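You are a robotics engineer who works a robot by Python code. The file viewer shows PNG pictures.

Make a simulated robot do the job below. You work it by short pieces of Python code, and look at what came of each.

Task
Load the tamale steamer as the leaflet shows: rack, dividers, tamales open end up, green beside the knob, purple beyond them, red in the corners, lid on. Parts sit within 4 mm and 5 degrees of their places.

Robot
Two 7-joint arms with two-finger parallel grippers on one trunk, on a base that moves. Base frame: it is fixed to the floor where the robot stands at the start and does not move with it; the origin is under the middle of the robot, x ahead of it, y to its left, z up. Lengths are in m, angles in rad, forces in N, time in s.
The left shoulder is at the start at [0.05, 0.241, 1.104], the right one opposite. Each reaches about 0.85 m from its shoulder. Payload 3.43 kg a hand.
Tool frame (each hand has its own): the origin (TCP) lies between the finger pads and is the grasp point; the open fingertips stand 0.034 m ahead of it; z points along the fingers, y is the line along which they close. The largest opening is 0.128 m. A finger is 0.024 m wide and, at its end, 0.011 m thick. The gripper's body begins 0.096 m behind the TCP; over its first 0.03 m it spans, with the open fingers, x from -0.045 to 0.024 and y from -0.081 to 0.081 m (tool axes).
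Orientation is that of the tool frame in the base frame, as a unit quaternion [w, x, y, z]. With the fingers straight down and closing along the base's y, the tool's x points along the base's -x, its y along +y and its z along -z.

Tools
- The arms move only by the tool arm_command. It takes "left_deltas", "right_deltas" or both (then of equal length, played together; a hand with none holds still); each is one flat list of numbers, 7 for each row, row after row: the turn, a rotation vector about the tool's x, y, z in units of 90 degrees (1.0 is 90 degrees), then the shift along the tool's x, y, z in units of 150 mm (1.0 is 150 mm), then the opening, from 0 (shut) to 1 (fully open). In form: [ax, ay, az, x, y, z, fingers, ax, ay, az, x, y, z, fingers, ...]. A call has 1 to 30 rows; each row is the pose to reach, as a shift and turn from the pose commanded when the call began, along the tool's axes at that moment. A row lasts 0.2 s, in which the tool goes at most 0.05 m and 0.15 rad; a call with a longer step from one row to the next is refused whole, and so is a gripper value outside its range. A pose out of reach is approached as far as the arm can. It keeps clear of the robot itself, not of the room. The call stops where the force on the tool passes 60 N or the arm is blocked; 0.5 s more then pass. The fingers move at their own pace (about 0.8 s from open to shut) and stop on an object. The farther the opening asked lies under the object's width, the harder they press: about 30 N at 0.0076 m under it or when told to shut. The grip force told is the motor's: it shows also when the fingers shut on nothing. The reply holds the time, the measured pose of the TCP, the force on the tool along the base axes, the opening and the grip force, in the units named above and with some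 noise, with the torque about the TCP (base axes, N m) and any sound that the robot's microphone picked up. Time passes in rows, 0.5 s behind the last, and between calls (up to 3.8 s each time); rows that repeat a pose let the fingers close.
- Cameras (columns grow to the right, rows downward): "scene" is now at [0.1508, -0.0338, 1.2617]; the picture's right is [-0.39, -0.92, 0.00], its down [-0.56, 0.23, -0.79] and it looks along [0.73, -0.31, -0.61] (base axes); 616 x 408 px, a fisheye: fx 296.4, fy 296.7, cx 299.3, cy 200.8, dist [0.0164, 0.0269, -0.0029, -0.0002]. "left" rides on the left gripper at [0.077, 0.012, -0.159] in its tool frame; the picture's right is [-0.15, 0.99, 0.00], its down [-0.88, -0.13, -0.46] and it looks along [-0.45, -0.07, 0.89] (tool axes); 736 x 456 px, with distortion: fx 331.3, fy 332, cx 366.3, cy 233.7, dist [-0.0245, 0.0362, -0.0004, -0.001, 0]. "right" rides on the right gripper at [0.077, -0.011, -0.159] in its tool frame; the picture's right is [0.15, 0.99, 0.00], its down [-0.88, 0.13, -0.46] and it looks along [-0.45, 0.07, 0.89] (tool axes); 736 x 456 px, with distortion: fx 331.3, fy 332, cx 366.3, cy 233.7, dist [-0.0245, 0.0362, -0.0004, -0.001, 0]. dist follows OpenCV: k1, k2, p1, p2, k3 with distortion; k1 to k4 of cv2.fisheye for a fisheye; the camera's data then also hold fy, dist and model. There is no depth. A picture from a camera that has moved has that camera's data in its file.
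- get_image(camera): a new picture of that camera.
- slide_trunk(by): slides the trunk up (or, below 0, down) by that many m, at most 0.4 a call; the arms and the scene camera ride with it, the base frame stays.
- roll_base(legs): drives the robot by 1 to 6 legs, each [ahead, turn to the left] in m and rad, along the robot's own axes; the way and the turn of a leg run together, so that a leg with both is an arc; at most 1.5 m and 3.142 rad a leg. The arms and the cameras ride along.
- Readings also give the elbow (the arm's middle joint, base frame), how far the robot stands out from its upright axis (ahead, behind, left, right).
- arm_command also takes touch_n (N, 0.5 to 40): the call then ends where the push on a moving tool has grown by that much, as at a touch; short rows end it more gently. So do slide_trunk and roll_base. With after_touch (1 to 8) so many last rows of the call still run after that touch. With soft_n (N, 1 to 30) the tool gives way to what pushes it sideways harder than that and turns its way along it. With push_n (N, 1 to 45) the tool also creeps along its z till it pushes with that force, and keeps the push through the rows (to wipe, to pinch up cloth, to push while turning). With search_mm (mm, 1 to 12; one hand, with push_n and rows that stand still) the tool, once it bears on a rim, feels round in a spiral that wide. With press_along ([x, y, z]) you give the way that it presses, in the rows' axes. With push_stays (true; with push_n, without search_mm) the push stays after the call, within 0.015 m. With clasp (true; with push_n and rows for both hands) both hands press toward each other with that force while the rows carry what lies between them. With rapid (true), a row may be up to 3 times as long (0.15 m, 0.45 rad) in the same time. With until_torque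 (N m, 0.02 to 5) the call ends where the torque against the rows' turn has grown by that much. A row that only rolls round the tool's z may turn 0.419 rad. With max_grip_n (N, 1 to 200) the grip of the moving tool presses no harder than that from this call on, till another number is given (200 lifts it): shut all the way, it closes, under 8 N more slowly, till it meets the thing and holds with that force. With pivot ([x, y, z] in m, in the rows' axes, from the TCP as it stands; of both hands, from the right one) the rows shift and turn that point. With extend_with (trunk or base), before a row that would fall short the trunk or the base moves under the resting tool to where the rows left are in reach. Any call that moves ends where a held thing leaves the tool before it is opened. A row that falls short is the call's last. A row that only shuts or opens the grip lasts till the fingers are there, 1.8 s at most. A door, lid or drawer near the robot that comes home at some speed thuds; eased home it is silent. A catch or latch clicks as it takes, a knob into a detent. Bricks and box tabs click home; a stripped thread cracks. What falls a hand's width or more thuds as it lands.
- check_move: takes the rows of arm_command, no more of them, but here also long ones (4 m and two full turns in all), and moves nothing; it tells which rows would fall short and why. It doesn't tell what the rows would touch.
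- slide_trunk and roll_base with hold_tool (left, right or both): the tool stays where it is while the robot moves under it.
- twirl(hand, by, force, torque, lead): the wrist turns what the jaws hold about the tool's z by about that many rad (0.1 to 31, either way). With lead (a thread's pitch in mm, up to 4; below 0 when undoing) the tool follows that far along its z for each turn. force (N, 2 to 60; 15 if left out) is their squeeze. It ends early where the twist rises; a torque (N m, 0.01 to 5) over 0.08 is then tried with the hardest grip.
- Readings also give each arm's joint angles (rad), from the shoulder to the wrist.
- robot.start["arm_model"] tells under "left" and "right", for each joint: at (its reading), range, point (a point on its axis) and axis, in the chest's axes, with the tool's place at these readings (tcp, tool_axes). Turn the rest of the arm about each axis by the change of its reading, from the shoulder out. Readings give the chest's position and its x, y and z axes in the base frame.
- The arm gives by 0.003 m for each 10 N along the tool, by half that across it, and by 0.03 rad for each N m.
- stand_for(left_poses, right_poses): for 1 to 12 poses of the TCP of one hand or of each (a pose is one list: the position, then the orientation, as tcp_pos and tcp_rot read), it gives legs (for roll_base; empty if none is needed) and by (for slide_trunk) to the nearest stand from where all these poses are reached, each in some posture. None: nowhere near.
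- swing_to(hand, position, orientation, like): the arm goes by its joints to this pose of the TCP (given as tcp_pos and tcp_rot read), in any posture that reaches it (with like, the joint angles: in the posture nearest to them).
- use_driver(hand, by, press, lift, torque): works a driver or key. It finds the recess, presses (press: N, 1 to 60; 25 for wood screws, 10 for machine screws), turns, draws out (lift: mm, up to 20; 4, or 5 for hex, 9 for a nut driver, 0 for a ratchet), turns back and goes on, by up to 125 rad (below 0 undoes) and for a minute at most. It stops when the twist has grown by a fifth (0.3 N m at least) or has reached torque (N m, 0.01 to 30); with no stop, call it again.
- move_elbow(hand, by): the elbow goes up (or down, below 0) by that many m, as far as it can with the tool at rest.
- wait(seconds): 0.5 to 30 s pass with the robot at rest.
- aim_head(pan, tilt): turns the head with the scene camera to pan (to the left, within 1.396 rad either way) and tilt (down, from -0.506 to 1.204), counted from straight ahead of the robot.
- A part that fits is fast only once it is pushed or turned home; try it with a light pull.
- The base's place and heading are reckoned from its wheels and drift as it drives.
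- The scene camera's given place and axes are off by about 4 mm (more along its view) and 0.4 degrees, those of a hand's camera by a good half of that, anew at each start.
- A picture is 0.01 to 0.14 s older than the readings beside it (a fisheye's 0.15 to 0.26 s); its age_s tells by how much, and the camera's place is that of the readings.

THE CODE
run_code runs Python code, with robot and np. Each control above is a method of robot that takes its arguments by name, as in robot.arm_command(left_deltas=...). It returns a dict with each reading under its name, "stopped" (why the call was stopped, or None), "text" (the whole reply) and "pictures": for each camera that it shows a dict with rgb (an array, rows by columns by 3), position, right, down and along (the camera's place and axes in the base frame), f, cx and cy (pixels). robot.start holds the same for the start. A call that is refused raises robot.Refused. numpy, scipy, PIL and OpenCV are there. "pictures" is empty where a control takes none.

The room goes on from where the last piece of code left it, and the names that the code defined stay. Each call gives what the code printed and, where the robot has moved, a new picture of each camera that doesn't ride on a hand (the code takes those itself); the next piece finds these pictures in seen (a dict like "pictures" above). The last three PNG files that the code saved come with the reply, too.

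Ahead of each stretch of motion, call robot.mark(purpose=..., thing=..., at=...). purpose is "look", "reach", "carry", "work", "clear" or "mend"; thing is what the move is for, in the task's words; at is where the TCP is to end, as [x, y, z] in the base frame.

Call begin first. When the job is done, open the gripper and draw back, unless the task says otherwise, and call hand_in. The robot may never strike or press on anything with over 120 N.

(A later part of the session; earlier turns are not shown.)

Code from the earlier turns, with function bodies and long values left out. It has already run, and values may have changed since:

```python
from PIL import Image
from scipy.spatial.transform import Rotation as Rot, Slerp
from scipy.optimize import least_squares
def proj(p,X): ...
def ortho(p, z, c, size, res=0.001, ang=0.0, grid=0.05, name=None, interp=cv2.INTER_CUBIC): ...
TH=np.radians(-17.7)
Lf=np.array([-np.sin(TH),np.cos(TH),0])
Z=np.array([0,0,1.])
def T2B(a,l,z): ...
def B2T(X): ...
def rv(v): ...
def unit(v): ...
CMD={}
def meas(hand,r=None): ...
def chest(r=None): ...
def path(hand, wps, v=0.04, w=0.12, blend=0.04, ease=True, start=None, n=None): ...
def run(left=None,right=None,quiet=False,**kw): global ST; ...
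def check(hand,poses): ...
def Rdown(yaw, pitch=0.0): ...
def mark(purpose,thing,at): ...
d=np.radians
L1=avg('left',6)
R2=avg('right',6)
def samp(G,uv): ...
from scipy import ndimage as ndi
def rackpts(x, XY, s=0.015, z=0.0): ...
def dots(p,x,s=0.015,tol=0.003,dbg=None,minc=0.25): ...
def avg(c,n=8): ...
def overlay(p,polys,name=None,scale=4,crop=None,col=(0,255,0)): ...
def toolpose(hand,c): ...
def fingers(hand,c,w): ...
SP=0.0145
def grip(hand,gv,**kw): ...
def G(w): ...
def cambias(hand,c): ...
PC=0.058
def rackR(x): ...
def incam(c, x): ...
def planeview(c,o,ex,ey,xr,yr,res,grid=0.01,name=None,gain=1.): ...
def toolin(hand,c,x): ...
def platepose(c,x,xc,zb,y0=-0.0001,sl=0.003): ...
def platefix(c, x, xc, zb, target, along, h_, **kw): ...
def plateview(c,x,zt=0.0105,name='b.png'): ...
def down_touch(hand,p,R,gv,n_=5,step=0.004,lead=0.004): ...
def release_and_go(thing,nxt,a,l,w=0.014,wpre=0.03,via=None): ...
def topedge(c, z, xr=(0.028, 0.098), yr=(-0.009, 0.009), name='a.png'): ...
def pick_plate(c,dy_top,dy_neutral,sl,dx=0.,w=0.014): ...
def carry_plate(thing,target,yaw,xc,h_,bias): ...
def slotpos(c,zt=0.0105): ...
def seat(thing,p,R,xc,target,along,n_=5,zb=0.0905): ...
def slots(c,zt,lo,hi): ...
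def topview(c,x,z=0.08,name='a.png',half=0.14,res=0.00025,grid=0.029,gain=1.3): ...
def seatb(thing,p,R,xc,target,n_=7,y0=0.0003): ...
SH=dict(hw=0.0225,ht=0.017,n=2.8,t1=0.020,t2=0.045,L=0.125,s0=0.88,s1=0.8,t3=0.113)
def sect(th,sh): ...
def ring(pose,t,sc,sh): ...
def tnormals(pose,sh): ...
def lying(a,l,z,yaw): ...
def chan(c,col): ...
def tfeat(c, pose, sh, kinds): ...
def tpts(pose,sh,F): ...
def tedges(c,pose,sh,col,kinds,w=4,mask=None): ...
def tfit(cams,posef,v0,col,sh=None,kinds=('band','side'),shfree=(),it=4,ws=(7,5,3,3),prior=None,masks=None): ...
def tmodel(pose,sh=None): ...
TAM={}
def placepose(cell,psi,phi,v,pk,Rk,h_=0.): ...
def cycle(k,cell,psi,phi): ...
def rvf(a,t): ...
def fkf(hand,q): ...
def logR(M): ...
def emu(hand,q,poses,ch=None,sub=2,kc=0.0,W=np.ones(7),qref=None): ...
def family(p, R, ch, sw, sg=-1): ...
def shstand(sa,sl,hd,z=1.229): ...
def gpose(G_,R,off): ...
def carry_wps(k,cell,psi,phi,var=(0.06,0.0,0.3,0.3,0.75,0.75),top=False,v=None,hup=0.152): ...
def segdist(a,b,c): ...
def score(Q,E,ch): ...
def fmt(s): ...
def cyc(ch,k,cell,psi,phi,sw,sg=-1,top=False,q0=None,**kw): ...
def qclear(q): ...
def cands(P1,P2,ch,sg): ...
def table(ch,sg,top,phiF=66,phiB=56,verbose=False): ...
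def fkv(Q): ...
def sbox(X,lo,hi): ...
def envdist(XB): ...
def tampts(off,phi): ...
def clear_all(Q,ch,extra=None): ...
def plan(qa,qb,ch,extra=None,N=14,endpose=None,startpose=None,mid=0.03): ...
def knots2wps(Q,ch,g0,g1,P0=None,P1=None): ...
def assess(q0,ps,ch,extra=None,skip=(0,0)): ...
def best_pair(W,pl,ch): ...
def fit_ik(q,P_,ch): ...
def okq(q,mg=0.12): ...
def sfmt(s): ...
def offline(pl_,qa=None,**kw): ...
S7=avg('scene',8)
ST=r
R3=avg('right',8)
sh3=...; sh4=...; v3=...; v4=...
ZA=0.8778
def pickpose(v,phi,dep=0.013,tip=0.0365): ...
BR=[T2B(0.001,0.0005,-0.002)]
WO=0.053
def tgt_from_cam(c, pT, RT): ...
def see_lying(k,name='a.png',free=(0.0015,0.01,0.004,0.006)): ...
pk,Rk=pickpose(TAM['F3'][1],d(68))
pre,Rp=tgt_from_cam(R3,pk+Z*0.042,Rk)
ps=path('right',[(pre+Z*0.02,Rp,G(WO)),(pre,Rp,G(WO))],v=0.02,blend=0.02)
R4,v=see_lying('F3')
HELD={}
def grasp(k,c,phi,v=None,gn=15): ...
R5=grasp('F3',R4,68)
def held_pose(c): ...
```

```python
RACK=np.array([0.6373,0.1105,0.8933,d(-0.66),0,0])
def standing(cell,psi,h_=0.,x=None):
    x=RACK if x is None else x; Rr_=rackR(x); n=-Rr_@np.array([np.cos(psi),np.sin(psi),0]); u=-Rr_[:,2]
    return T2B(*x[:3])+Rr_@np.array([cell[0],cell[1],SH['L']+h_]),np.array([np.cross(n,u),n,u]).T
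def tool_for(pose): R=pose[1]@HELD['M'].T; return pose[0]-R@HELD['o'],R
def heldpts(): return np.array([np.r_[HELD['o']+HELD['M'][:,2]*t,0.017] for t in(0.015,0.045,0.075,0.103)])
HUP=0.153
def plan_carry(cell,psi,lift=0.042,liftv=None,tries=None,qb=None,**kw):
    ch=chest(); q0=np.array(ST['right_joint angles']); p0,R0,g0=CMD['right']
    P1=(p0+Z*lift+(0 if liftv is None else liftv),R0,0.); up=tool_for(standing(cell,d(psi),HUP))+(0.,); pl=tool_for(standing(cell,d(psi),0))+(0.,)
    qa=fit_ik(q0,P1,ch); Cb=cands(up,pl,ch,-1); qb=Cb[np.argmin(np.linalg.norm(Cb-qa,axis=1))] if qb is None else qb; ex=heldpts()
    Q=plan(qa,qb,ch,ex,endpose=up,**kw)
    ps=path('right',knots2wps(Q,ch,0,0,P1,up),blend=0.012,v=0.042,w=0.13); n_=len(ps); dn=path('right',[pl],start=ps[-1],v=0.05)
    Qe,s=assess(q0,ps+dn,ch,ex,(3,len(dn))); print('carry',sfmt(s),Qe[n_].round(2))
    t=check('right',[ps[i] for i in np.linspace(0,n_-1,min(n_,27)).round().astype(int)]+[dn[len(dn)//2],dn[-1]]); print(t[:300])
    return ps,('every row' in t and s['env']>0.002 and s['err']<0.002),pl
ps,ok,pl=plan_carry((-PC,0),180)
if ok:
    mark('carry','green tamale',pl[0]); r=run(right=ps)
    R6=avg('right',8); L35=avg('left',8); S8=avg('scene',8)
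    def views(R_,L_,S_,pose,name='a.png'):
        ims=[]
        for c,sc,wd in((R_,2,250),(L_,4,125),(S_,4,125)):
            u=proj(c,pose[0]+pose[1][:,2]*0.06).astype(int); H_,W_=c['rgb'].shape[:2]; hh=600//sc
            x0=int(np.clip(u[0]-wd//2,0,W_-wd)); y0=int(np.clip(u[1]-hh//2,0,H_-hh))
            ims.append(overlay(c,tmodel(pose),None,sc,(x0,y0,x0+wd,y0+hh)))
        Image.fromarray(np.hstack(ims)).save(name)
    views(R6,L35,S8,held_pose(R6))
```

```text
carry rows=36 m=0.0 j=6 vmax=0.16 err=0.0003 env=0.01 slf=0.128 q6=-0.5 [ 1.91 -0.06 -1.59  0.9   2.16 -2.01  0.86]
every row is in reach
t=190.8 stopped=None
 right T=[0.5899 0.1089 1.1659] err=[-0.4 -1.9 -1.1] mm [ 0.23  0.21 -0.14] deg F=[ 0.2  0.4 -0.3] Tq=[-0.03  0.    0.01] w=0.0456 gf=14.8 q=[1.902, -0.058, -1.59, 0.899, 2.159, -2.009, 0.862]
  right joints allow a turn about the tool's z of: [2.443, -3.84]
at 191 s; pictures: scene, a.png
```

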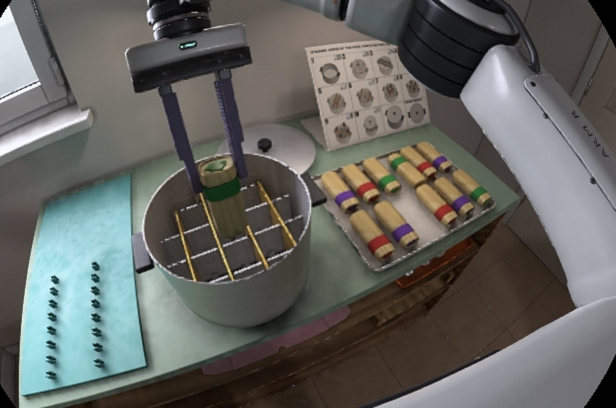

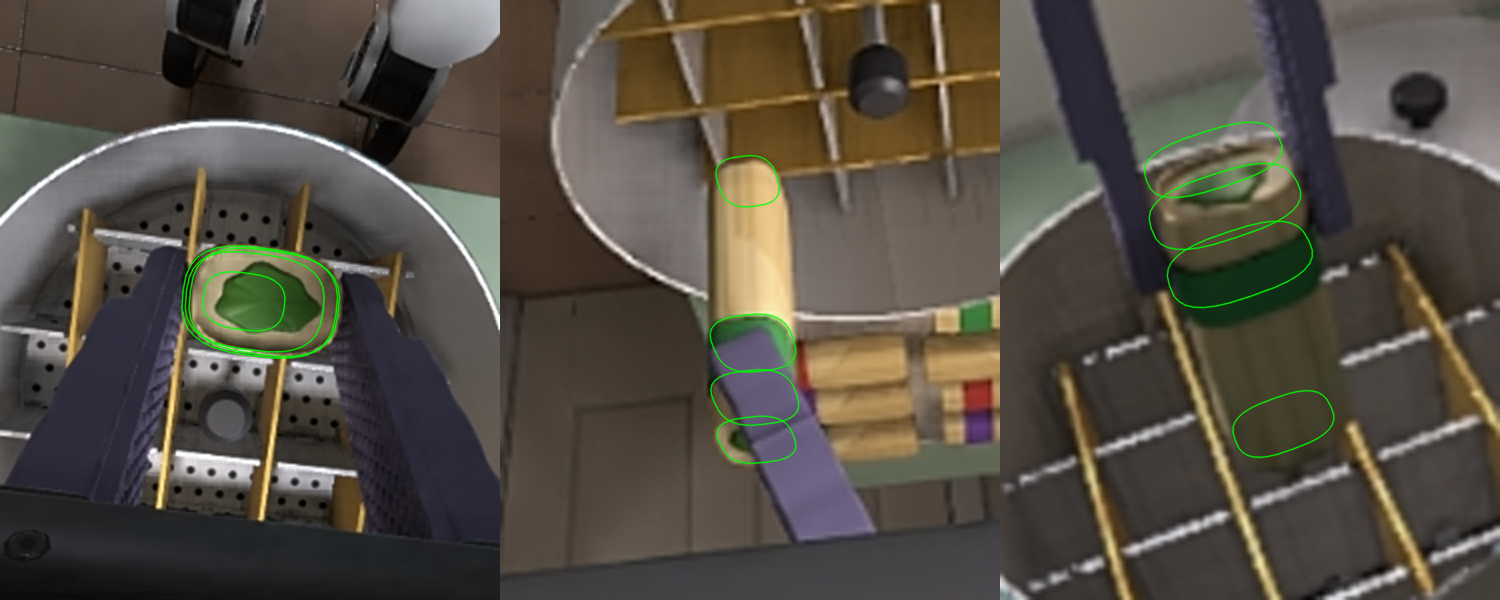

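```python
def seerack2(c):
    D=dots(c,RACK,SP,0.0045)
    if len(D)<5: print('few dots',len(D)); return RACK.copy()
    sig=np.array([0.004,0.004,0.002,0.004,0.004,0.004])/0.15
    def fit(D,x0):
        f=lambda x:np.r_[(proj(c,rackpts(x,D[:,:2]*SP))-D[:,2:]).ravel(),(x-RACK)/sig]
        r=least_squares(f,x0,x_scale=1e-3,loss='cauchy',f_scale=0.3); return r.x,np.linalg.norm(r.fun[:-6].reshape(-1,2),axis=1)
    x,e=fit(D,RACK); D2=dots(c,x,SP,0.0015)
    if len(D2)>=5: D=D2; x,e=fit(D,x)
    print('rack',len(D),((x-RACK)[:3]*1000).round(1),np.degrees(x[3:]-RACK[3:]).round(2),'res',np.median(e).round(2)); return x
def filling(c,pose,col):
    res=0.0002; xs=np.arange(-0.02,0.02,res); ys=np.arange(-0.014,0.014,res); uu,vv=np.meshgrid(xs,ys)
    X=pose[0]+uu[...,None]*pose[1][:,0]+vv[...,None]*pose[1][:,1]+0.001*pose[1][:,2]
    V=samp(chan(c,col),proj(c,X.reshape(-1,3)).reshape(*uu.shape,2)); thr=0.5*(np.median(V[55:85,80:120])+np.percentile(V,15)); m=V>thr
    lab,n=ndi.label(m); m=ndi.binary_fill_holes(lab==lab[70,100]) if lab[70,100] else m
    return np.array([uu[m].mean(),vv[m].mean()]),m.sum()*res*res*1e6
print(filling(R6,held_pose(R6),'G'))
def inrack(pose,x):
    Rr_=rackR(x); o=Rr_.T@(pose[0]-T2B(*x[:3])); M=Rr_.T@pose[1]; return o,M
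def report(pose,x,cell,psi,tag):
    o,M=inrack(pose,x); b=o+M[:,2]*SH['L']; n=-np.array([np.cos(d(psi)),np.sin(d(psi))])
    print(tag,'top',((o[:2]-cell)*1000).round(1),'bottom',((b[:2]-cell)*1000).round(1),'h',round(b[2]*1000,1),'yaw',round(np.degrees(np.arctan2(n[0]*M[1,1]-n[1]*M[0,1],n@M[:2,1])),1)); return b[2]
def lower(c,x,cell,psi,thing):
    report(held_pose(c),x,np.array(cell),psi,'above')
    pT,RT=tool_for(standing(cell,d(psi),0,x)); p,R=tgt_from_cam(c,pT,RT); p0=CMD['right'][0]
    mark('work',thing,p)
    ps=path('right',[(np.r_[p[:2],p0[2]-0.006],R,0),(p+Z*0.06,R,0),(p+Z*0.010,R,0)],v=0.016,blend=0.003)
    t=check('right',ps+[(p-Z*0.006,R,0)])
    if 'every' not in t: print(t); return None
    r=run(right=ps,quiet=True)
    if r['stopped']: return None
    print('F',B2T(r['right_force']).round(1))
    r=down_touch('right',p-Z*0.005,R,0,2.5,step=0.003,lead=0.002)
    c2=avg('right',6); x2=seerack2(c2); report(held_pose(c2),x2,np.array(cell),psi,'down'); print('filling',filling(c2,held_pose(c2),HELD['col']))
    return c2,x2
x=seerack2(R6)
R7,x7=lower(R6,x,(-PC,0),180,'green tamale')
_=overlay(R7,tmodel(held_pose(R7))[:2],'a.png',2)
```

```text
(array([ 0.0006, -0.0005]), np.float64(364.24000000000007))
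rack 41 [-0.6  0.4  1.1] [0.05 0.01 0.1 ] res 0.08
above top [-0.5  0.1] bottom [-1.3  0.1] h 149.6 yaw -0.1
F [ 0.5  0.1 -1. ]
t=194.9 stopped=stopped in row 6 (right hand): the force on the tool changed by as much as was asked; the commanded pose now lies on the row's line, as far along as the tool got
 right T=[0.5914 0.11   1.0169] err=[ 0.8 -0.8  4.5] mm [-0.15  0.02 -0.13] deg F=[-0.2  0.5 -0.1] Tq=[0.01 0.   0.  ] w=0.0456 gf=14.9 q=[1.684, -0.003, -1.742, 1.079, 2.044, -1.723, 0.86]
  right joints allow a turn about the tool's z of: [2.443, -3.84] | stopped in row 6 (right hand): the force on the tool changed by as much as was asked; the commanded pose now lies on the row's line, as far along as the tool got
rack 23 [ 1.3 -0.2  1.2] [-0.06 -0.02  0.16] res 0.18
down top [-0.1 -0.1] bottom [ 0.4 -0.4] h 0.5 yaw -0.0
filling (array([ 0.0006, -0.0005]), np.float64(369.76))
at 195 s; pictures: scene, a.png
```

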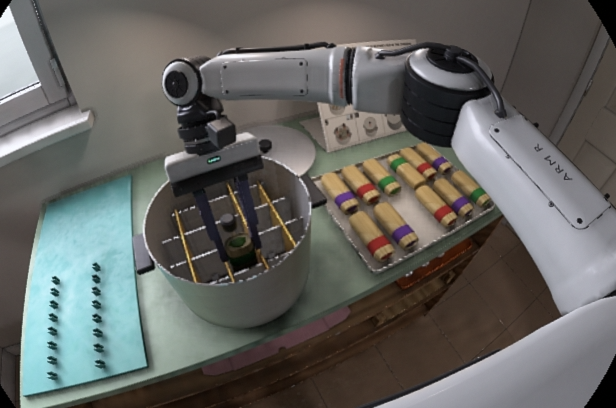

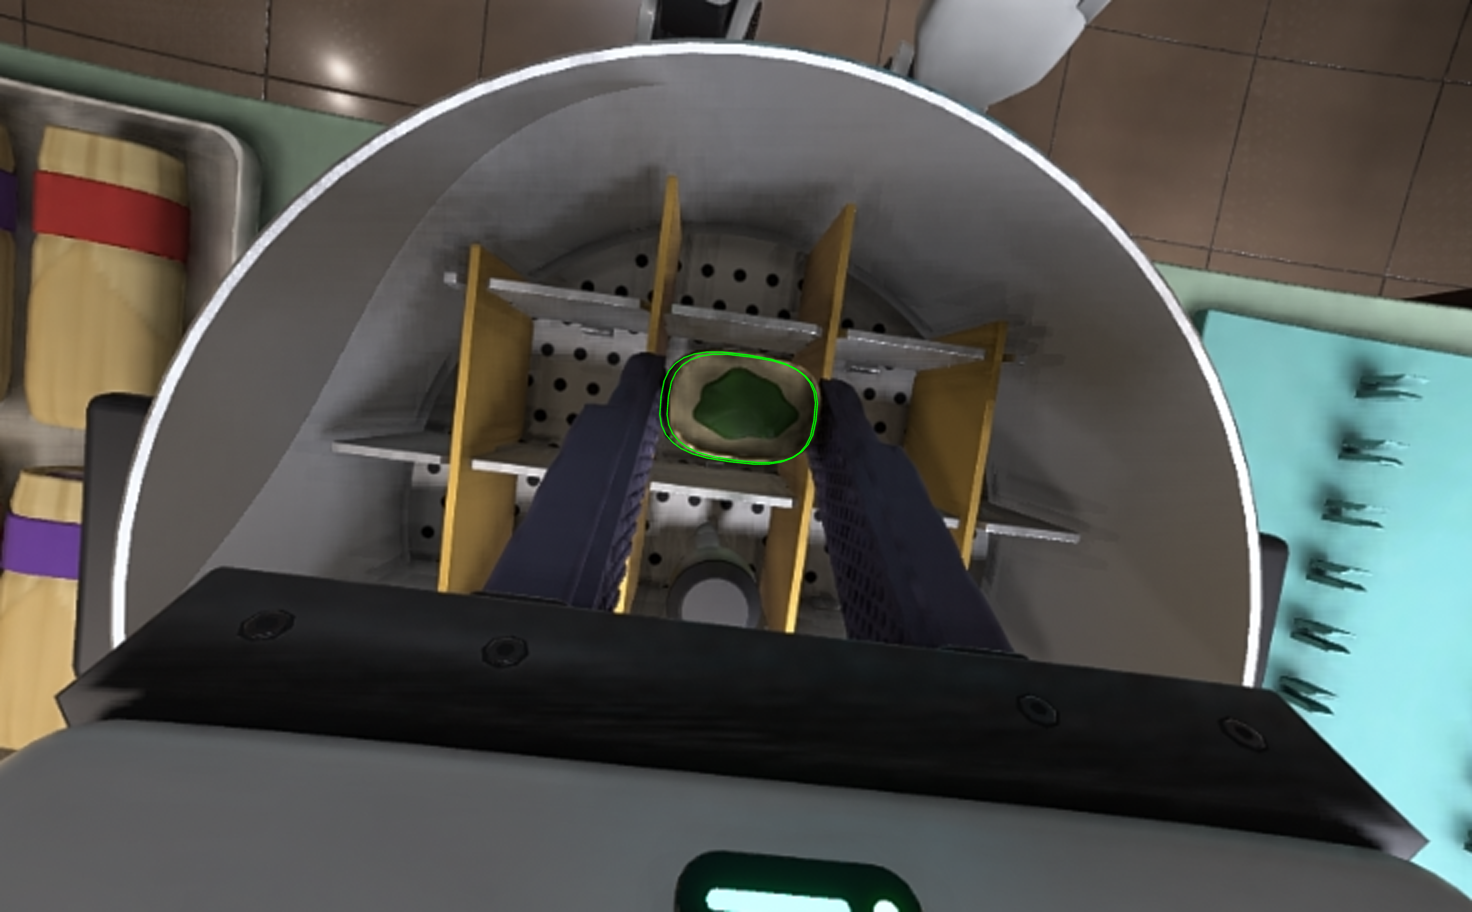

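```python
F0=np.array([0.0006,-0.0005])
def let_go(thing,w=WO):
    p0,R0,_=CMD['right']; mark('clear',thing,p0+Z*0.08)
    run(right=[(p0,R0,G(w))],quiet=True)
    c=avg('right',4); f,ar=filling(c,held_pose(c),HELD['col']); print('after release: top moved mm',((f-F0)*1000).round(1),'area',round(ar),'w',ST['right_grip_width']); return c
HPRE=0.05
def plan_next(k,phi,cell,psi,qref=None,rise=0.08,target=None,back=None,**kw):
    ch=chest(); q0=np.array(ST['right_joint angles']); p0,R0,g0=CMD['right']
    P1=(p0+Z*rise+(0 if back is None else back),R0,g0)
    if target is None:
        pk,Rk=pickpose(TAM[k][1],d(phi)); pre=(pk+Z*HPRE-BR[0],Rk,G(WO))
    else: pre=target
    qa=fit_ik(q0,P1,ch)
    if qref is None:
        Cb=cands(pre,(pre[0]-Z*HPRE,pre[1]),ch,-1); qb=Cb[np.argmin(np.linalg.norm(Cb-qa,axis=1))]
    else: qb=fit_ik(qref,pre,ch)
    Q=plan(qa,qb,ch,None,endpose=pre,**kw)
    ps=path('right',knots2wps(Q,ch,g0,pre[2],P1,pre),blend=0.015,v=0.045,w=0.135)
    Qe,s=assess(q0,ps,ch,None,(4,0)); print('return',sfmt(s),Qe[-1].round(2))
    t=check('right',ps); print(t[:300]); ok='every row' in t and s['env']>0.002 and s['err']<0.002
    if cell is not None: offline2(k,phi,cell,psi,Qe[-1])
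    return ps,ok,Qe[-1]
def offline2(k,phi,cell,psi,q):
    ch=chest(); v=TAM[k][1]; pk,Rk=pickpose(v,d(phi)); o,M=lying(*v); Ho,HM=Rk.T@(o-pk),Rk.T@M
    tf=lambda pose:(pose[0]-pose[1]@HM.T@Ho,pose[1]@HM.T,0.)
    q0=fit_ik(q,(pk,Rk),ch); P1=(pk+Z*0.042,Rk,0.); up=tf(standing(cell,d(psi),HUP)); pl=tf(standing(cell,d(psi),0)); qa=fit_ik(q0,P1,ch)
    Cb=cands(up,pl,ch,-1); qb=Cb[np.argmin(np.linalg.norm(Cb-qa,axis=1))]; ex=np.array([np.r_[Ho+HM[:,2]*t,0.017] for t in(0.015,0.045,0.075,0.103)])
    Q=plan(qa,qb,ch,ex,endpose=up); ps=path('right',knots2wps(Q,ch,0,0,P1,up),start=(pk,Rk,0.),blend=0.012,v=0.042,w=0.13); n_=len(ps); dn=path('right',[pl],start=ps[-1],v=0.05)
    Qe,s=assess(q0,ps+dn,ch,ex,(3,len(dn))); print('   next carry',k,psi,sfmt(s),Qe[n_].round(1))
R8=let_go('green tamale')
ps,ok,qe=plan_next('F6',68,(PC,0),360)
offline2('F6',68,(0,-PC),270,qe)
```

```text
after release: top moved mm [-0.8 -0.5] area 371 w 0.0536
return rows=31 m=0.11 j=5 vmax=0.22 err=0.0003 env=0.018 slf=0.157 q6=-0.46 [-0.7   1.19  0.42  1.42  2.71 -0.46 -1.57]
every row is in reach
   next carry F6 360 rows=35 m=0.15 j=5 vmax=0.13 err=0.0002 env=0.01 slf=0.17 q6=-0.48 [ 1.8  0.1 -1.3  1.4  1.4 -1.7 -2.1]
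   next carry F6 270 rows=36 m=0.0 j=6 vmax=0.17 err=0.0003 env=0.009 slf=0.146 q6=-0.48 [ 1.9 -0.1 -1.6  1.1  1.7 -2.  -0.7]
at 196 s; pictures: scene
```

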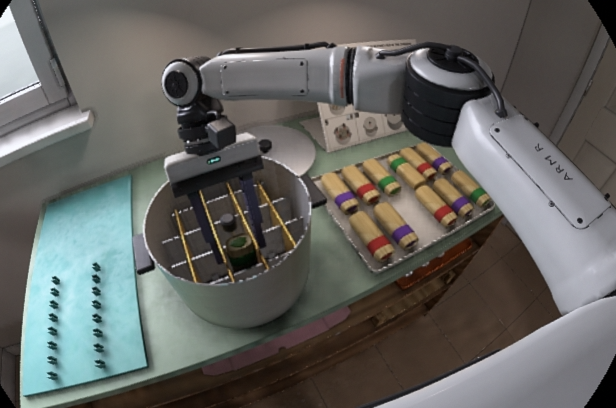

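```python
def see_pre(k,name='a.png'):
    c=avg('right',6); col,v0=TAM[k]; f,ar=filling(c,lying(*v0),col); b=cambias('right',c)[0]
    print(k,'filling offset (wide=left, up) mm',((f-F0)*1000).round(1),'area',round(ar),'cam bias',B2T(b))
    if name:
        u=proj(c,lying(*v0)[0]).astype(int); x0=int(np.clip(u[0]-130,0,476)); y0=int(np.clip(u[1]-50,0,280))
        overlay(c,tmodel(lying(*v0))[:3]+fingers('right',c,ST['right_grip_width']),name,3,(x0,y0,x0+260,y0+170))
    return c
mark('reach','green tamale',pickpose(TAM['F6'][1],d(68))[0])
r=run(right=ps)
R9=see_pre('F6',None)
_=overlay(R9,tmodel(lying(*TAM['F6'][1]))[:3]+fingers('right',R9,WO)+[[T2B(0.49,-0.529,0.874),T2B(0.62,-0.534,0.874)]],'a.png',4,(250,20,500,200))
```

```text
t=203.0 stopped=None
 right T=[ 0.4888 -0.4936  0.942 ] err=[-1.1  0.9  1.3] mm [-0.26  0.16 -0.05] deg F=[ 0.1  0.7 -0.6] Tq=[-0.02 -0.02 -0.04] w=0.0536 gf=0.1 q=[-0.571, 1.063, 0.468, 1.424, 2.337, -0.541, -1.335]
  right joints allow a turn about the tool's z of: [4.538, -1.92]
F6 filling offset (wide=left, up) mm [-1.5 -0.2] area 374 cam bias [ 0.001   0.0009 -0.0021]
at 203 s; pictures: scene, a.png
```

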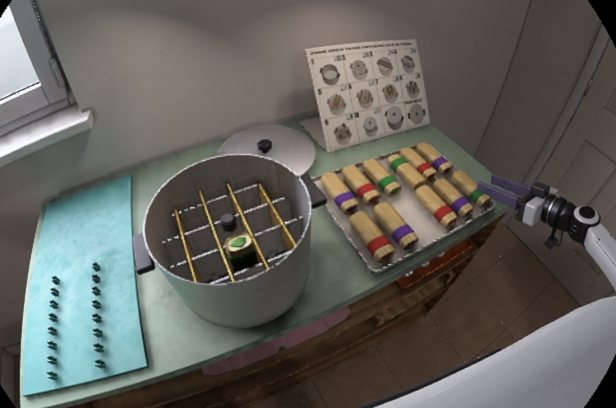

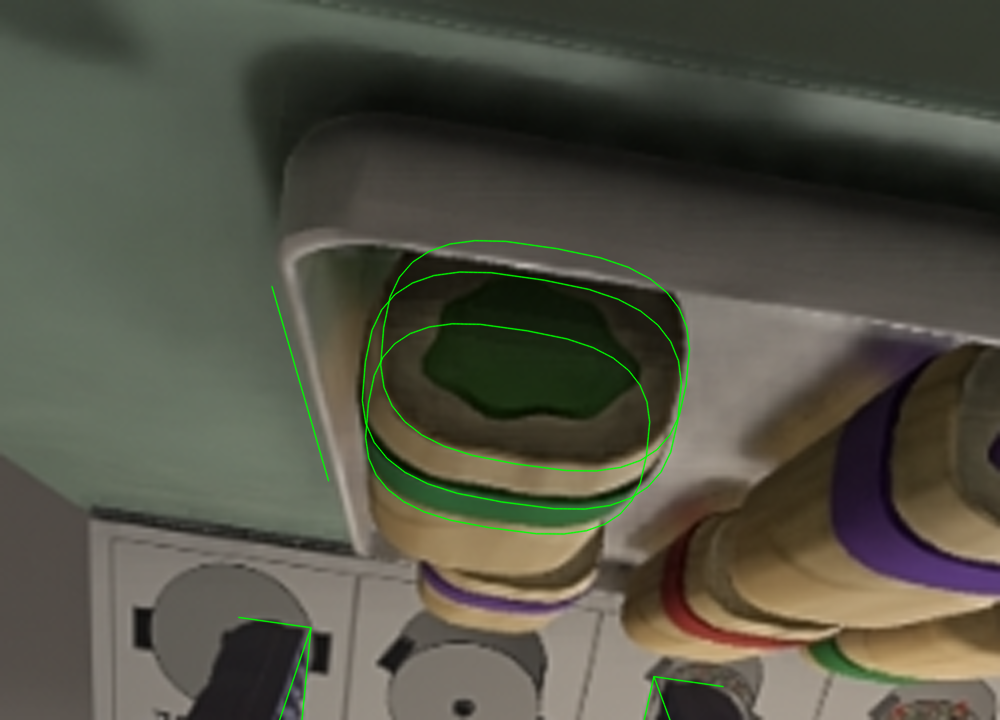

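```python
v=TAM['F6'][1].copy(); v[1]-=0.001; v2=v.copy(); v2[1]+=0.0112
pkA,Rk=pickpose(v,d(68)); pkB,_=pickpose(v2,d(68))
pA,R=tgt_from_cam(R9,pkA,Rk); pB,_=tgt_from_cam(R9,pkB,Rk); p0=CMD['right'][0]
ps=path('right',[(np.r_[pA[:2],p0[2]-0.01],R,G(WO)),(pA+Z*0.0145,R,G(WO))],v=0.012,blend=0.003,ease=False)
ps+=path('right',[(pB+Z*0.0135,R,G(WO)),(pB,R,G(WO))],v=0.004,blend=0.002,start=ps[-1],ease=False)
r=run(right=ps)
def close_on(k,phi,v,gn=15):
    r=grip('right',0,max_grip_n=gn)
    c2=avg('right',6); pt,Rt=toolpose('right',c2); o,M=lying(*v); o=Rt.T@(o-pt); M=Rt.T@M
    HELD.update(k=k,col=TAM[k][0],phi=phi,o=o,M=M,c=c2); print('in hand',HELD['o'].round(4))
    HELD['o'][1]=0.0002; return c2
if abs(np.array(r['right_force'])).max()<5:
    R10=close_on('F6',68,v2)
    a=overlay(R10,tmodel(held_pose(R10))[:3],None,3,(250,110,490,290)); S9=avg('scene',4)
    b=overlay(S9,[],None,6,(420,150,540,240)); Image.fromarray(np.hstack([a,b])).save('a.png')
```

```text
t=205.1 stopped=None
 right T=[ 0.49   -0.4846  0.8913] err=[0.1 0.1 0.5] mm [-0.1   0.24  0.04] deg F=[-0.2  0.4  0.4] Tq=[-0.01 -0.01  0.  ] w=0.0536 gf=0.0 q=[-0.435, 0.963, 0.346, 1.339, 2.33, -0.562, -1.454]
  right joints allow a turn about the tool's z of: [4.712, -1.745]
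t=206.1 stopped=None
 right T=[ 0.49   -0.4846  0.8914] err=[0.1 0.1 0.6] mm [-0.1   0.24  0.04] deg F=[ 0.2  1.4 -0.2] Tq=[-0.01  0.01  0.01] w=0.0459 gf=15.0 q=[-0.435, 0.963, 0.346, 1.339, 2.33, -0.562, -1.454]
  left_mean force: [-0.05, -0.19, 0.04] | right_mean force: [-0.04, -0.12, 0.01] | right joints allow a turn about the tool's z of: [4.712, -1.745]
in hand [0.0106 0.0015 0.0029]
at 206 s; pictures: scene, a.png
```

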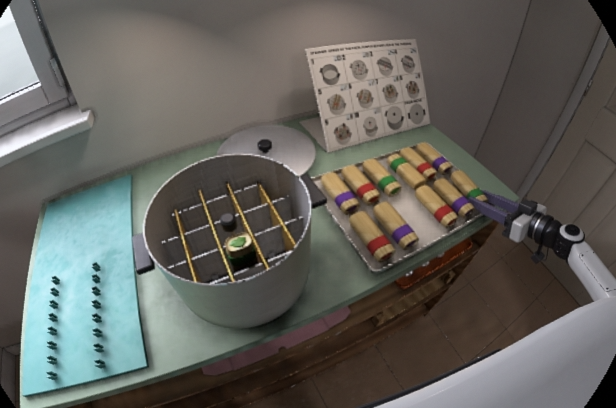

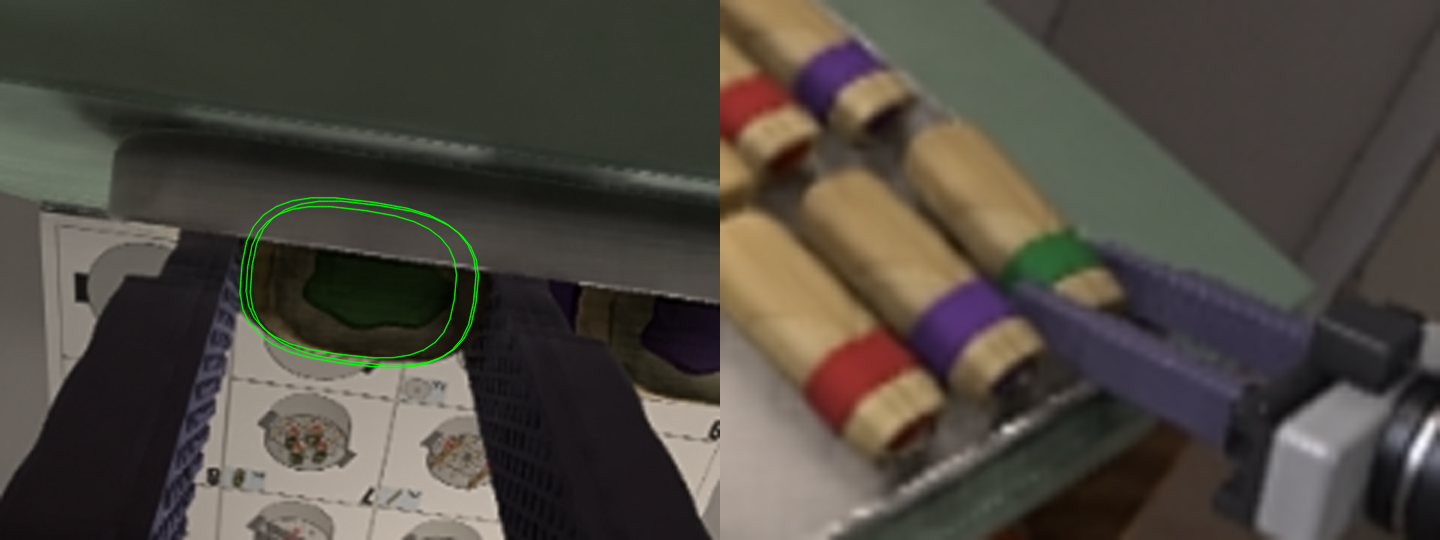

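```python
S9=avg('scene',12)
for k in('F4','F5'):
    vs,_,e,n_=tfit([S9],lambda v:lying(v[0],v[1],ZA,v[2]),TAM[k][1][[0,1,3]],TAM[k][0],ws=(6,4,3,2)); print(k,(vs[:2]-TAM[k][1][:2])*1000,np.degrees(vs[2]-TAM[k][1][3]),e,n_)
for c,nm in((S7,'before'),(S9,'now')):
    vs,_,e,n_=tfit([c],lambda v:lying(v[0],v[1],ZA,v[2]),(v2 if nm=='now' else v)[[0,1,3]]+[0,0.003*(nm=='now'),-0.08*(nm=='now')],'G',ws=(6,4,3,2)); print(nm,vs[:2],np.degrees(vs[2]),e,n_)
a=ortho(S7,0.885,T2B(0.56,-0.46,0),(0.2,0.2),0.0004,TH,0.02); b=ortho(S9,0.885,T2B(0.56,-0.46,0),(0.2,0.2),0.0004,TH,0.02)
Image.fromarray(np.hstack([a,b])).save('a.png')
```

```text
F4 [-1.43  -3.444] 1.5968757448469268 0.2512466600442182 [59]
F5 [-1.4059 -2.9419] 0.011839110442007791 0.36380440511626283 [52]
before [ 0.4876 -0.4961] -4.176646231754483 0.29572833841025364 [67]
now [ 0.4915 -0.4808] -11.059119361961471 0.2697266886700909 [51]
at 206 s; pictures: a.png
```

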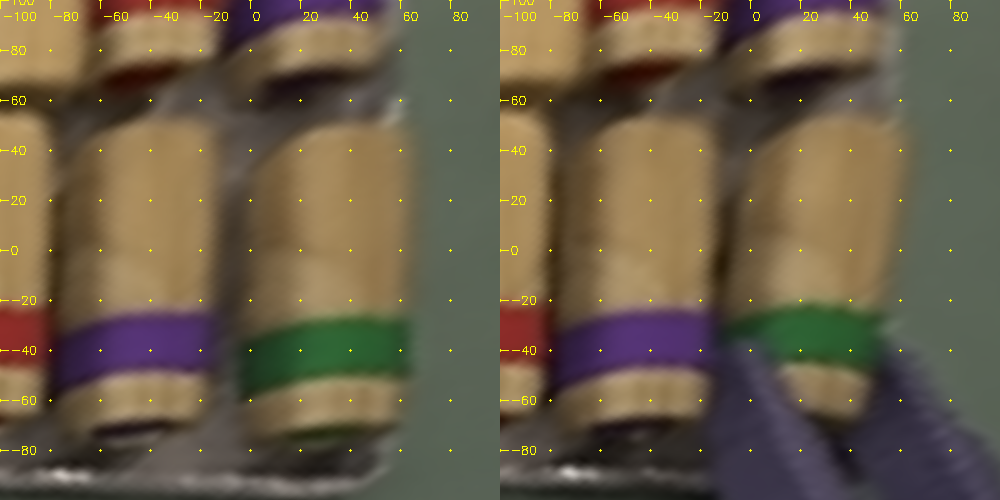

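```python
v3=np.array([0.4932,-0.4800,ZA,d(-9.6)])
pk,Rk=pickpose(v3,d(68)); p,R=tgt_from_cam(R10,pk,Rk); p0,R0,_=CMD['right']; print(B2T(p-p0))
mark('mend','green tamale',p)
run(right=[(p0,R0,G(0.051))],quiet=True)
r=run(right=path('right',[(p,R,G(0.051))],w=0.05,v=0.003),quiet=True); print(B2T(r['right_force']))
R10=close_on('F6',68,v3)
a=overlay(R10,tmodel(held_pose(R10))[:3],'a.png',3,(250,110,490,290))
```

```text
[ 0.0021  0.0052 -0.    ]
[0.3811 0.1216 0.8   ]
t=209.8 stopped=None
 right T=[ 0.4915 -0.4802  0.8913] err=[-0.5 -0.8  0.5] mm [-0.11 -0.06  0.18] deg F=[-0.1  0.3  0.2] Tq=[ 0.   -0.01 -0.02] w=0.0454 gf=14.4 q=[-0.52, 0.969, 0.33, 1.468, 2.33, -0.335, -1.379]
  left_mean force: [-0.02, -0.03, 0.1] | right_mean force: [0.05, -0.15, 0.03] | right joints allow a turn about the tool's z of: [4.712, -1.92]
in hand [ 0.0109 -0.0015  0.0045]
at 210 s; pictures: scene, a.png
```

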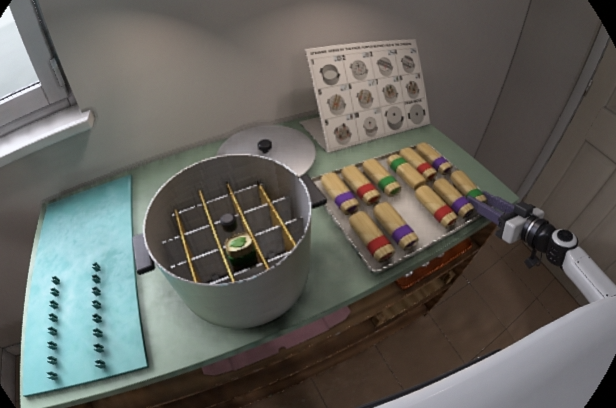

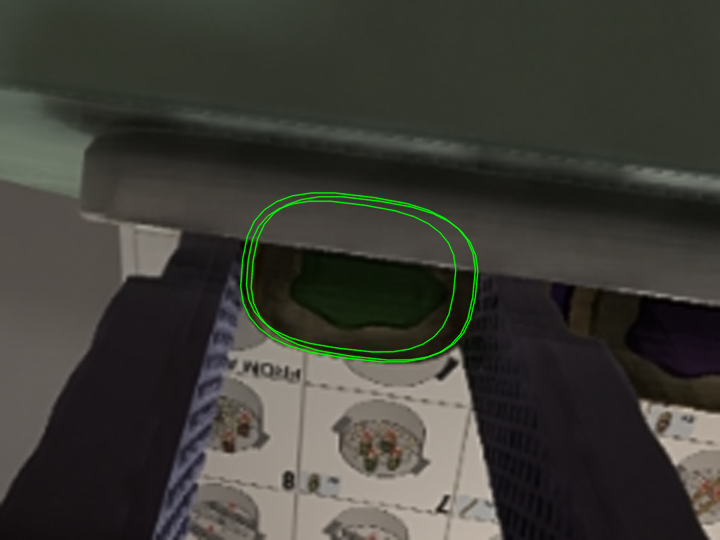

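```python
def inhand(show=True):
    Rc=avg('right',8); Lc=avg('left',8); Sc=avg('scene',8); col=HELD['col']; pose=held_pose(Rc)
    f,ar=filling(Rc,pose,col); df=f-F0; out=[]
    for c in(Lc,Sc):
        view=unit(pose[0]+0.06*pose[1][:,2]-c['position']); e1=unit(np.cross(view,pose[1][:,2])); e2=np.cross(view,e1); ax=np.cross(pose[1][:,2],e1)
        pf=lambda v:(pose[0]+e1*v[0]+e2*v[1],rv(ax*v[2])@pose[1])
        try:
            v,_,e,n_=tfit([c],pf,[0,0,0],col,ws=(6,4,3,2),prior=[0.03,0.03,0.3]); out.append((pf(v),e1,v[2]))
            print(' cam shift',(v[:2]*1000).round(1),'tilt deg',round(np.degrees(v[2]),1),'toward',B2T(e1).round(1),'res',round(e,2),n_)
        except Exception as ex: out.append((pose,e1,0)); print(' no fit')
    print(' filling',(df*1000).round(1),round(ar))
    if show:
        ims=[]
        for c,ps_,sc,wd in((Rc,pose,2,200),(Lc,out[0][0],4,80),(Sc,out[1][0],3,110)):
            u=proj(c,pose[0]+pose[1][:,2]*0.06).astype(int); H_,W_=c['rgb'].shape[:2]; hh=396//sc
            x0=int(np.clip(u[0]-wd//2,0,W_-wd)); y0=int(np.clip(u[1]-hh//2,0,H_-hh))
            ims.append(overlay(c,tmodel(ps_)[:(2 if c is Rc else 4)],None,sc,(x0,y0,x0+wd,y0+hh)))
        Image.fromarray(np.hstack(ims)).save('a.png')
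    return Rc,df,out
ps,ok,pl=plan_carry((PC,0),360)
if ok:
    mark('carry','green tamale',pl[0]); r=run(right=ps)
    Rc,df,out=inhand()
```

```text
carry rows=35 m=0.26 j=6 vmax=0.14 err=0.0002 env=0.01 slf=0.17 q6=-0.3 [ 1.71  0.1  -1.25  1.4   1.32 -1.75 -2.1 ]
right hand would fall short: row 26, 27, 28, 29 (row 26: the arm would meet the robot's body; short by 0.001 m and 2.409 rad; another posture of the arm reaches the last pose; with extend_with the robot looks for a place from which the rows are in reach)
at 210 s; pictures: scene
```

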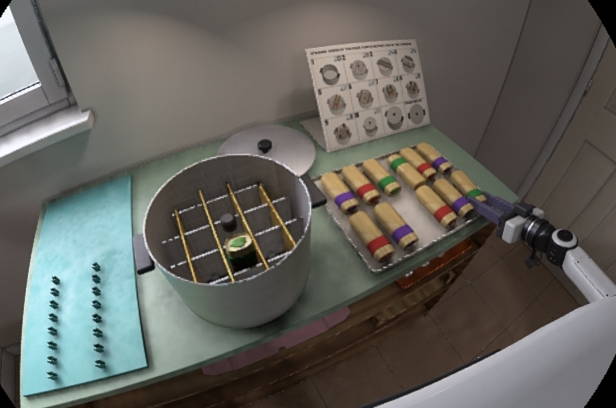

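```python
def mkrows(hand,poses):
    p0,R0,_=CMD[hand]; out=[]; prev=np.zeros(3)
    for p,R,g in poses:
        w=Rot.from_matrix(R0.T@R).as_rotvec(); n=np.linalg.norm(w)
        if n>1:
            w2=w*(1-2*np.pi/n)
            if np.linalg.norm(w2-prev)<np.linalg.norm(w-prev): w=w2
        prev=w; out+=list(w/(np.pi/2))+list(R0.T@(p-p0)/0.15)+[float(np.clip(g,0,1))]
    return [float(x) for x in out]
ps,ok,pl=plan_carry((PC,0),360)
if ok:
    mark('carry','green tamale',pl[0]); r=run(right=ps)
    Rc,df,out=inhand()
```

```text
carry rows=35 m=0.26 j=6 vmax=0.14 err=0.0002 env=0.01 slf=0.17 q6=-0.3 [ 1.71  0.1  -1.25  1.4   1.32 -1.75 -2.1 ]
every row is in reach
t=216.3 stopped=None
 right T=[0.6836 0.1086 1.1674] err=[ 0.1 -1.6  0.9] mm [ 0.01 -0.09  0.08] deg F=[ 0.1  0.3 -0.7] Tq=[ 0.03 -0.01  0.  ] w=0.0454 gf=14.1 q=[1.698, 0.098, -1.23, 1.408, 1.295, -1.759, -2.107]
  right joints allow a turn about the tool's z of: [5.236, -0.873]
 cam shift [-4.8 -0.3] tilt deg 0.5 toward [1.  0.1 0. ] res 0.12 [34]
 cam shift [ -2.6 -11.6] tilt deg -0.4 toward [0.1 1.  0. ] res 0.44 [65]
 filling [-0.1  0.8] 363
at 216 s; pictures: scene, a.png
```

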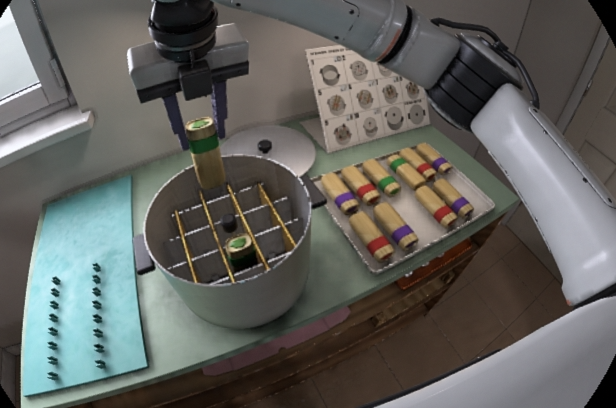

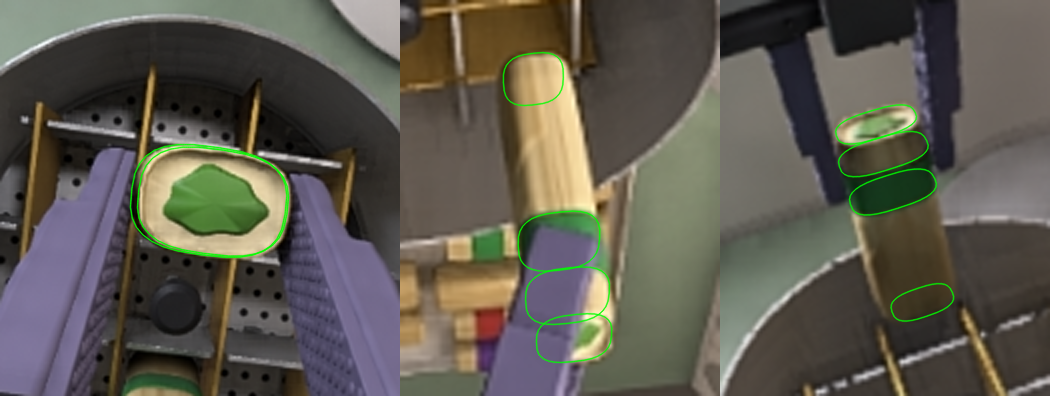

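```python
def adjust(df): HELD['o']=HELD['o']+HELD['M'][:,0]*df[0]+HELD['M'][:,1]*df[1]
def put(cell,psi,thing,Rc,df,w=WO):
    adjust(df); x=seerack2(Rc); res=lower(Rc,x,cell,psi,thing)
    if res is None: return False
    c2,x2=res; o,M=inrack(held_pose(c2),x2); h_=(o+M[:,2]*SH['L'])[2]
    if abs(h_)>0.004: print('NOT DOWN'); return False
    let_go(thing,w); return True
def brief(r,hands=('left','right')):
    for hd in hands:
        p,R=meas(hd,r); e=p-CMD[hd][0]
        print('t=%.1f %s %s T=%s err=%s F=%s w=%s gf=%s q=%s'%(r['time_s'],'STOP:'+r['stopped'][:75] if r['stopped'] else '',hd,B2T(p),np.round(B2T(e)*1000,1),np.round(B2T(r[hd+'_force']),1),r[hd+'_grip_width'],r[hd+'_grasp_force'],np.round(r[hd+'_joint angles'],2)))
    known=set(robot.start.keys()); ex=[l for l in r['text'].split('\n') if l.split(':')[0] not in known and 'joints allow' not in l and 'mean force' not in l and not l.startswith('stopped')]
    if ex: print('  '+' | '.join(ex))
if put((PC,0),360,'green tamale',Rc,df):
    ps,ok,qe=plan_next('B3',62,(0,PC),90)
    offline2('B3',62,(0,-PC),270,qe)
```

```text
rack 38 [4.2 0.5 1.5] [-0.08  0.17 -0.15] res 0.08
above top [-1.8  0.2] bottom [-1.6  0.2] h 150.7 yaw 0.0
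F [ 0.3 -0.  -1.2]
t=220.5 STOP:stopped in row 6 (right hand): the force on the tool changed by as much as  right T=[0.6858 0.1095 1.017 ] err=[ 0.  -0.9  6.2] F=[-0.1  0.3 -0.1] w=0.0454 gf=14.5 q=[ 1.46  0.16 -1.41  1.53  1.11 -1.54 -2.02]
few dots 0
down top [ 5.9 -0.4] bottom [6.6 0.2] h 2.0 yaw 0.0
filling (array([ 0.0006, -0.0006]), np.float64(368.7200000000001))
after release: top moved mm [-2.1 -0.2] area 369 w 0.0535
return rows=28 m=0.37 j=6 vmax=0.12 err=0.0003 env=0.021 slf=0.178 q6=-0.69 [ 0.02  0.78 -0.04  1.86  0.74 -0.69  0.07]
every row is in reach
   next carry B3 90 rows=28 m=0.01 j=6 vmax=0.17 err=0.0002 env=0.01 slf=0.129 q6=-0.56 [ 1.3 -0.1 -0.6  1.3  1.3 -2.   2.5]
   next carry B3 270 rows=30 m=0.0 j=6 vmax=0.18 err=0.0003 env=0.01 slf=0.138 q6=-0.56 [ 2.  -0.1 -1.7  1.   1.7 -2.  -0.7]
at 221 s; pictures: scene
```

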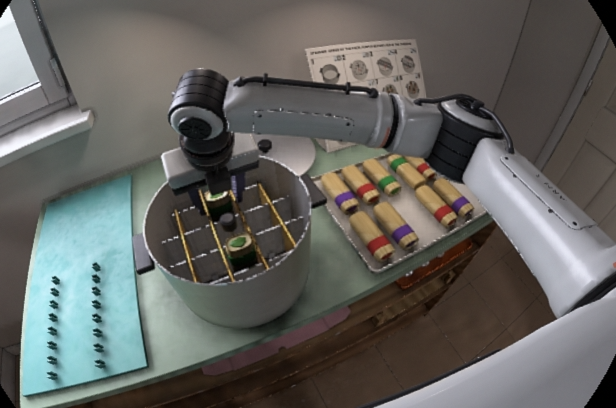

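```python
def seerack2(c,quiet=False):
    best=None
    for da,dl in((0,0),(.004,0),(-.004,0),(0,.004),(0,-.004)):
        x0=RACK+[da,dl,0.001,0,0,0]; D=dots(c,x0,SP,0.0028)
        if best is None or len(D)>len(best[1]): best=(x0,D)
    x0,D=best
    if len(D)<4: print('few dots',len(D)); return None
    sig=np.array([0.004,0.004,0.002,0.004,0.004,0.004])/0.15
    def fit(D,x0):
        f=lambda x:np.r_[(proj(c,rackpts(x,D[:,:2]*SP))-D[:,2:]).ravel(),(x-RACK-[0,0,.001,0,0,0])/sig]
        r=least_squares(f,x0,x_scale=1e-3,loss='cauchy',f_scale=0.3); return r.x,np.linalg.norm(r.fun[:-6].reshape(-1,2),axis=1)
    x,e=fit(D,x0); D2=dots(c,x,SP,0.0015)
    if len(D2)>=5: D=D2; x,e=fit(D,x)
    if not quiet: print('rack',len(D),((x-RACK)[:3]*1000).round(1),np.degrees(x[3:]-RACK[3:]).round(2),'res',np.median(e).round(2))
    return x
c=avg('right',8); x=seerack2(c)
def topoff(c,x,cell,psi,col):
    pose=standing(cell,d(psi),0,x); f,ar=filling(c,pose,col); v=rackR(x).T@(pose[1][:,:2]@(f-F0)); return (v[:2]*1000).round(1),round(ar)
print(topoff(c,x,(PC,0),360,'G'))
K=incam(c,x)
a=planeview(K,[0,0,0.12],[0,-1,0],[1,0,0],(-0.07,0.07),(-0.01,0.12),0.00028,0.029); b=planeview(K,[0,0,0.08],[0,-1,0],[1,0,0],(-0.07,0.07),(-0.01,0.12),0.00028,0.029)
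Image.fromarray(np.hstack([a,b])).save('a.png')
```

```text
rack 20 [ 5.8 -0.6  0.4] [-0.03  0.17 -0.14] res 0.14
(array([0.2, 2.8]), 375)
at 221 s; pictures: a.png
```

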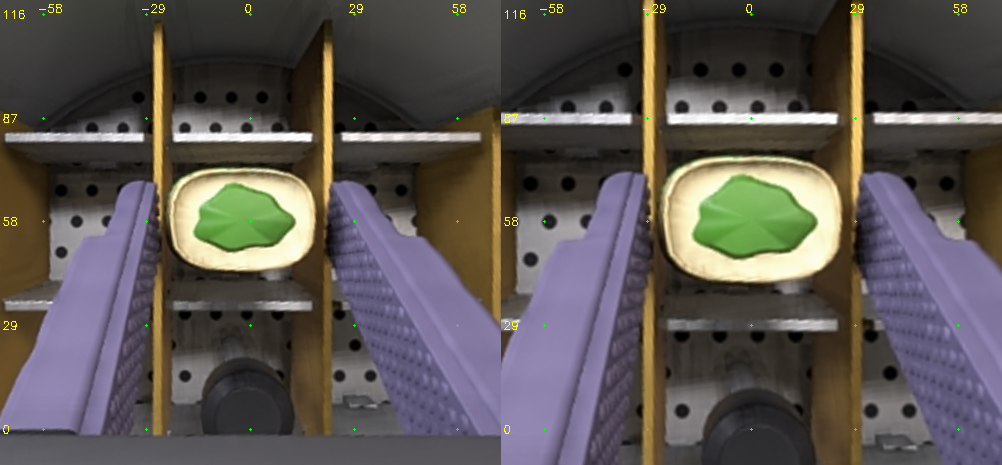

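```python
F0=np.array([0.0,-0.0008])
mark('reach','green tamale',pickpose(TAM['B3'][1],d(62))[0])
r=run(right=ps)
c=see_pre('B3')
```

```text
t=227.4  right T=[ 0.6395 -0.2911  0.9457] err=[-0.6 -0.2  2.3] F=[ 0.5 -0.5 -0.6] w=0.0535 gf=0.1 q=[ 0.02  0.78 -0.04  1.86  0.74 -0.69  0.07]
B3 filling offset (wide=left, up) mm [-1.4  2.5] area 359 cam bias [ 0.0014 -0.0004  0.0001]
at 227 s; pictures: scene, a.png
```

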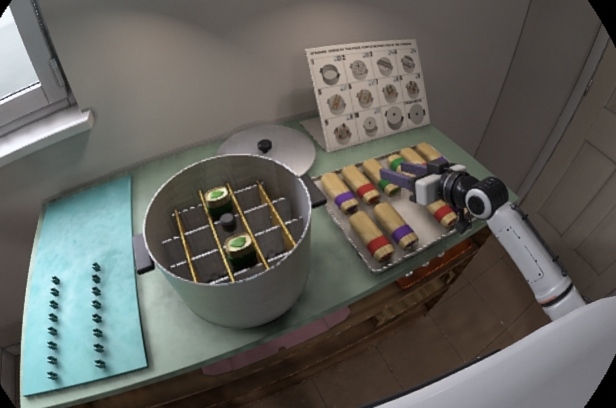

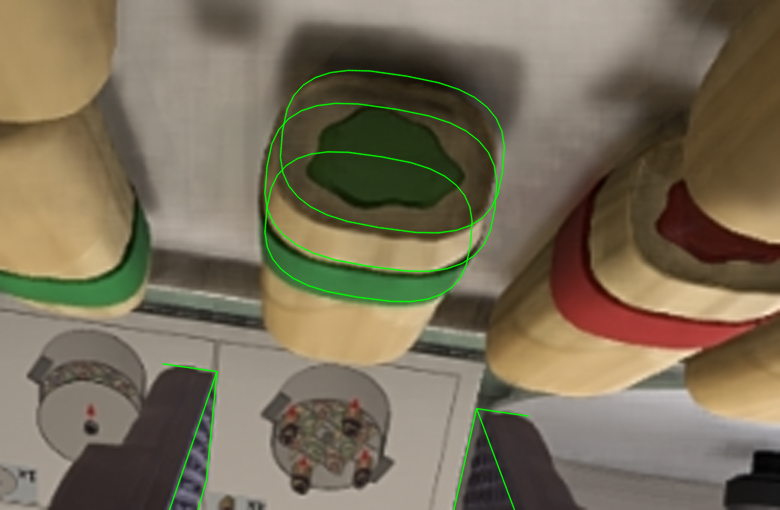

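```python
def grasp(k,c,phi,gn=15,w=WO,dl=0.,tip=0.0365):
    col,v0=TAM[k]; f,ar=filling(c,lying(*v0),col); df=f-F0; v=v0.copy()
    if 330<ar<410: v[1]+=df[0]; v[2]+=0.7*df[1]
    else: print('filling not used',ar)
    pk,Rk=pickpose(v,d(phi),tip=tip); p,R=tgt_from_cam(c,pk+Lf*dl,Rk); p0=CMD['right'][0]
    r=run(right=path('right',[(np.r_[p[:2],p0[2]-0.012],R,G(w)),(p,R,G(w))],v=0.013,blend=0.004),quiet=True)
    F_=B2T(r['right_force']); print('down F',F_.round(1))
    if abs(F_).max()>4: return False
    grip('right',0,max_grip_n=gn)
    o,M=lying(*v); HELD.update(k=k,col=col,phi=phi,o=Rk.T@(o-pk)+[0,0.0006,0],M=Rk.T@M)
    return 0.0445<ST['right_grip_width']<0.0465
def carry(cell,psi,thing,**kw):
    ps,ok,pl=plan_carry(cell,psi,**kw)
    if not ok: return None
    mark('carry',thing,pl[0]); r=run(right=ps)
    return inhand()
if grasp('B3',c,62):
    res=carry((0,PC),90,'green tamale')
```

```text
down F [-0.6  0.9 -0.5]
t=229.8  right T=[ 0.6393 -0.291   0.8954] err=[-0.3  0.3  2.4] F=[ 0.3  0.3 -1.3] w=0.0458 gf=14.7 q=[-0.    0.74 -0.09  1.75  0.73 -0.56  0.01]
carry rows=29 m=0.01 j=6 vmax=0.16 err=0.0002 env=0.01 slf=0.127 q6=-0.56 [ 1.32 -0.07 -0.6   1.32  1.27 -2.    2.54]
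every row is in reach
t=235.1  right T=[0.6365 0.1546 1.1684] err=[-0.7 -0.3  2.9] F=[-0.2 -0.3 -1.3] w=0.0458 gf=14.8 q=[ 1.33 -0.04 -0.64  1.33  1.31 -1.97  2.55]
 cam shift [-4.  -2.4] tilt deg 1.8 toward [ 1.  -0.1  0. ] res 0.25 [60]
 cam shift [-5.1  5.7] tilt deg 0.6 toward [-0.1  1.   0. ] res 0.1 [8]
 filling [-0.  -0.3] 357
at 235 s; pictures: scene, a.png
```

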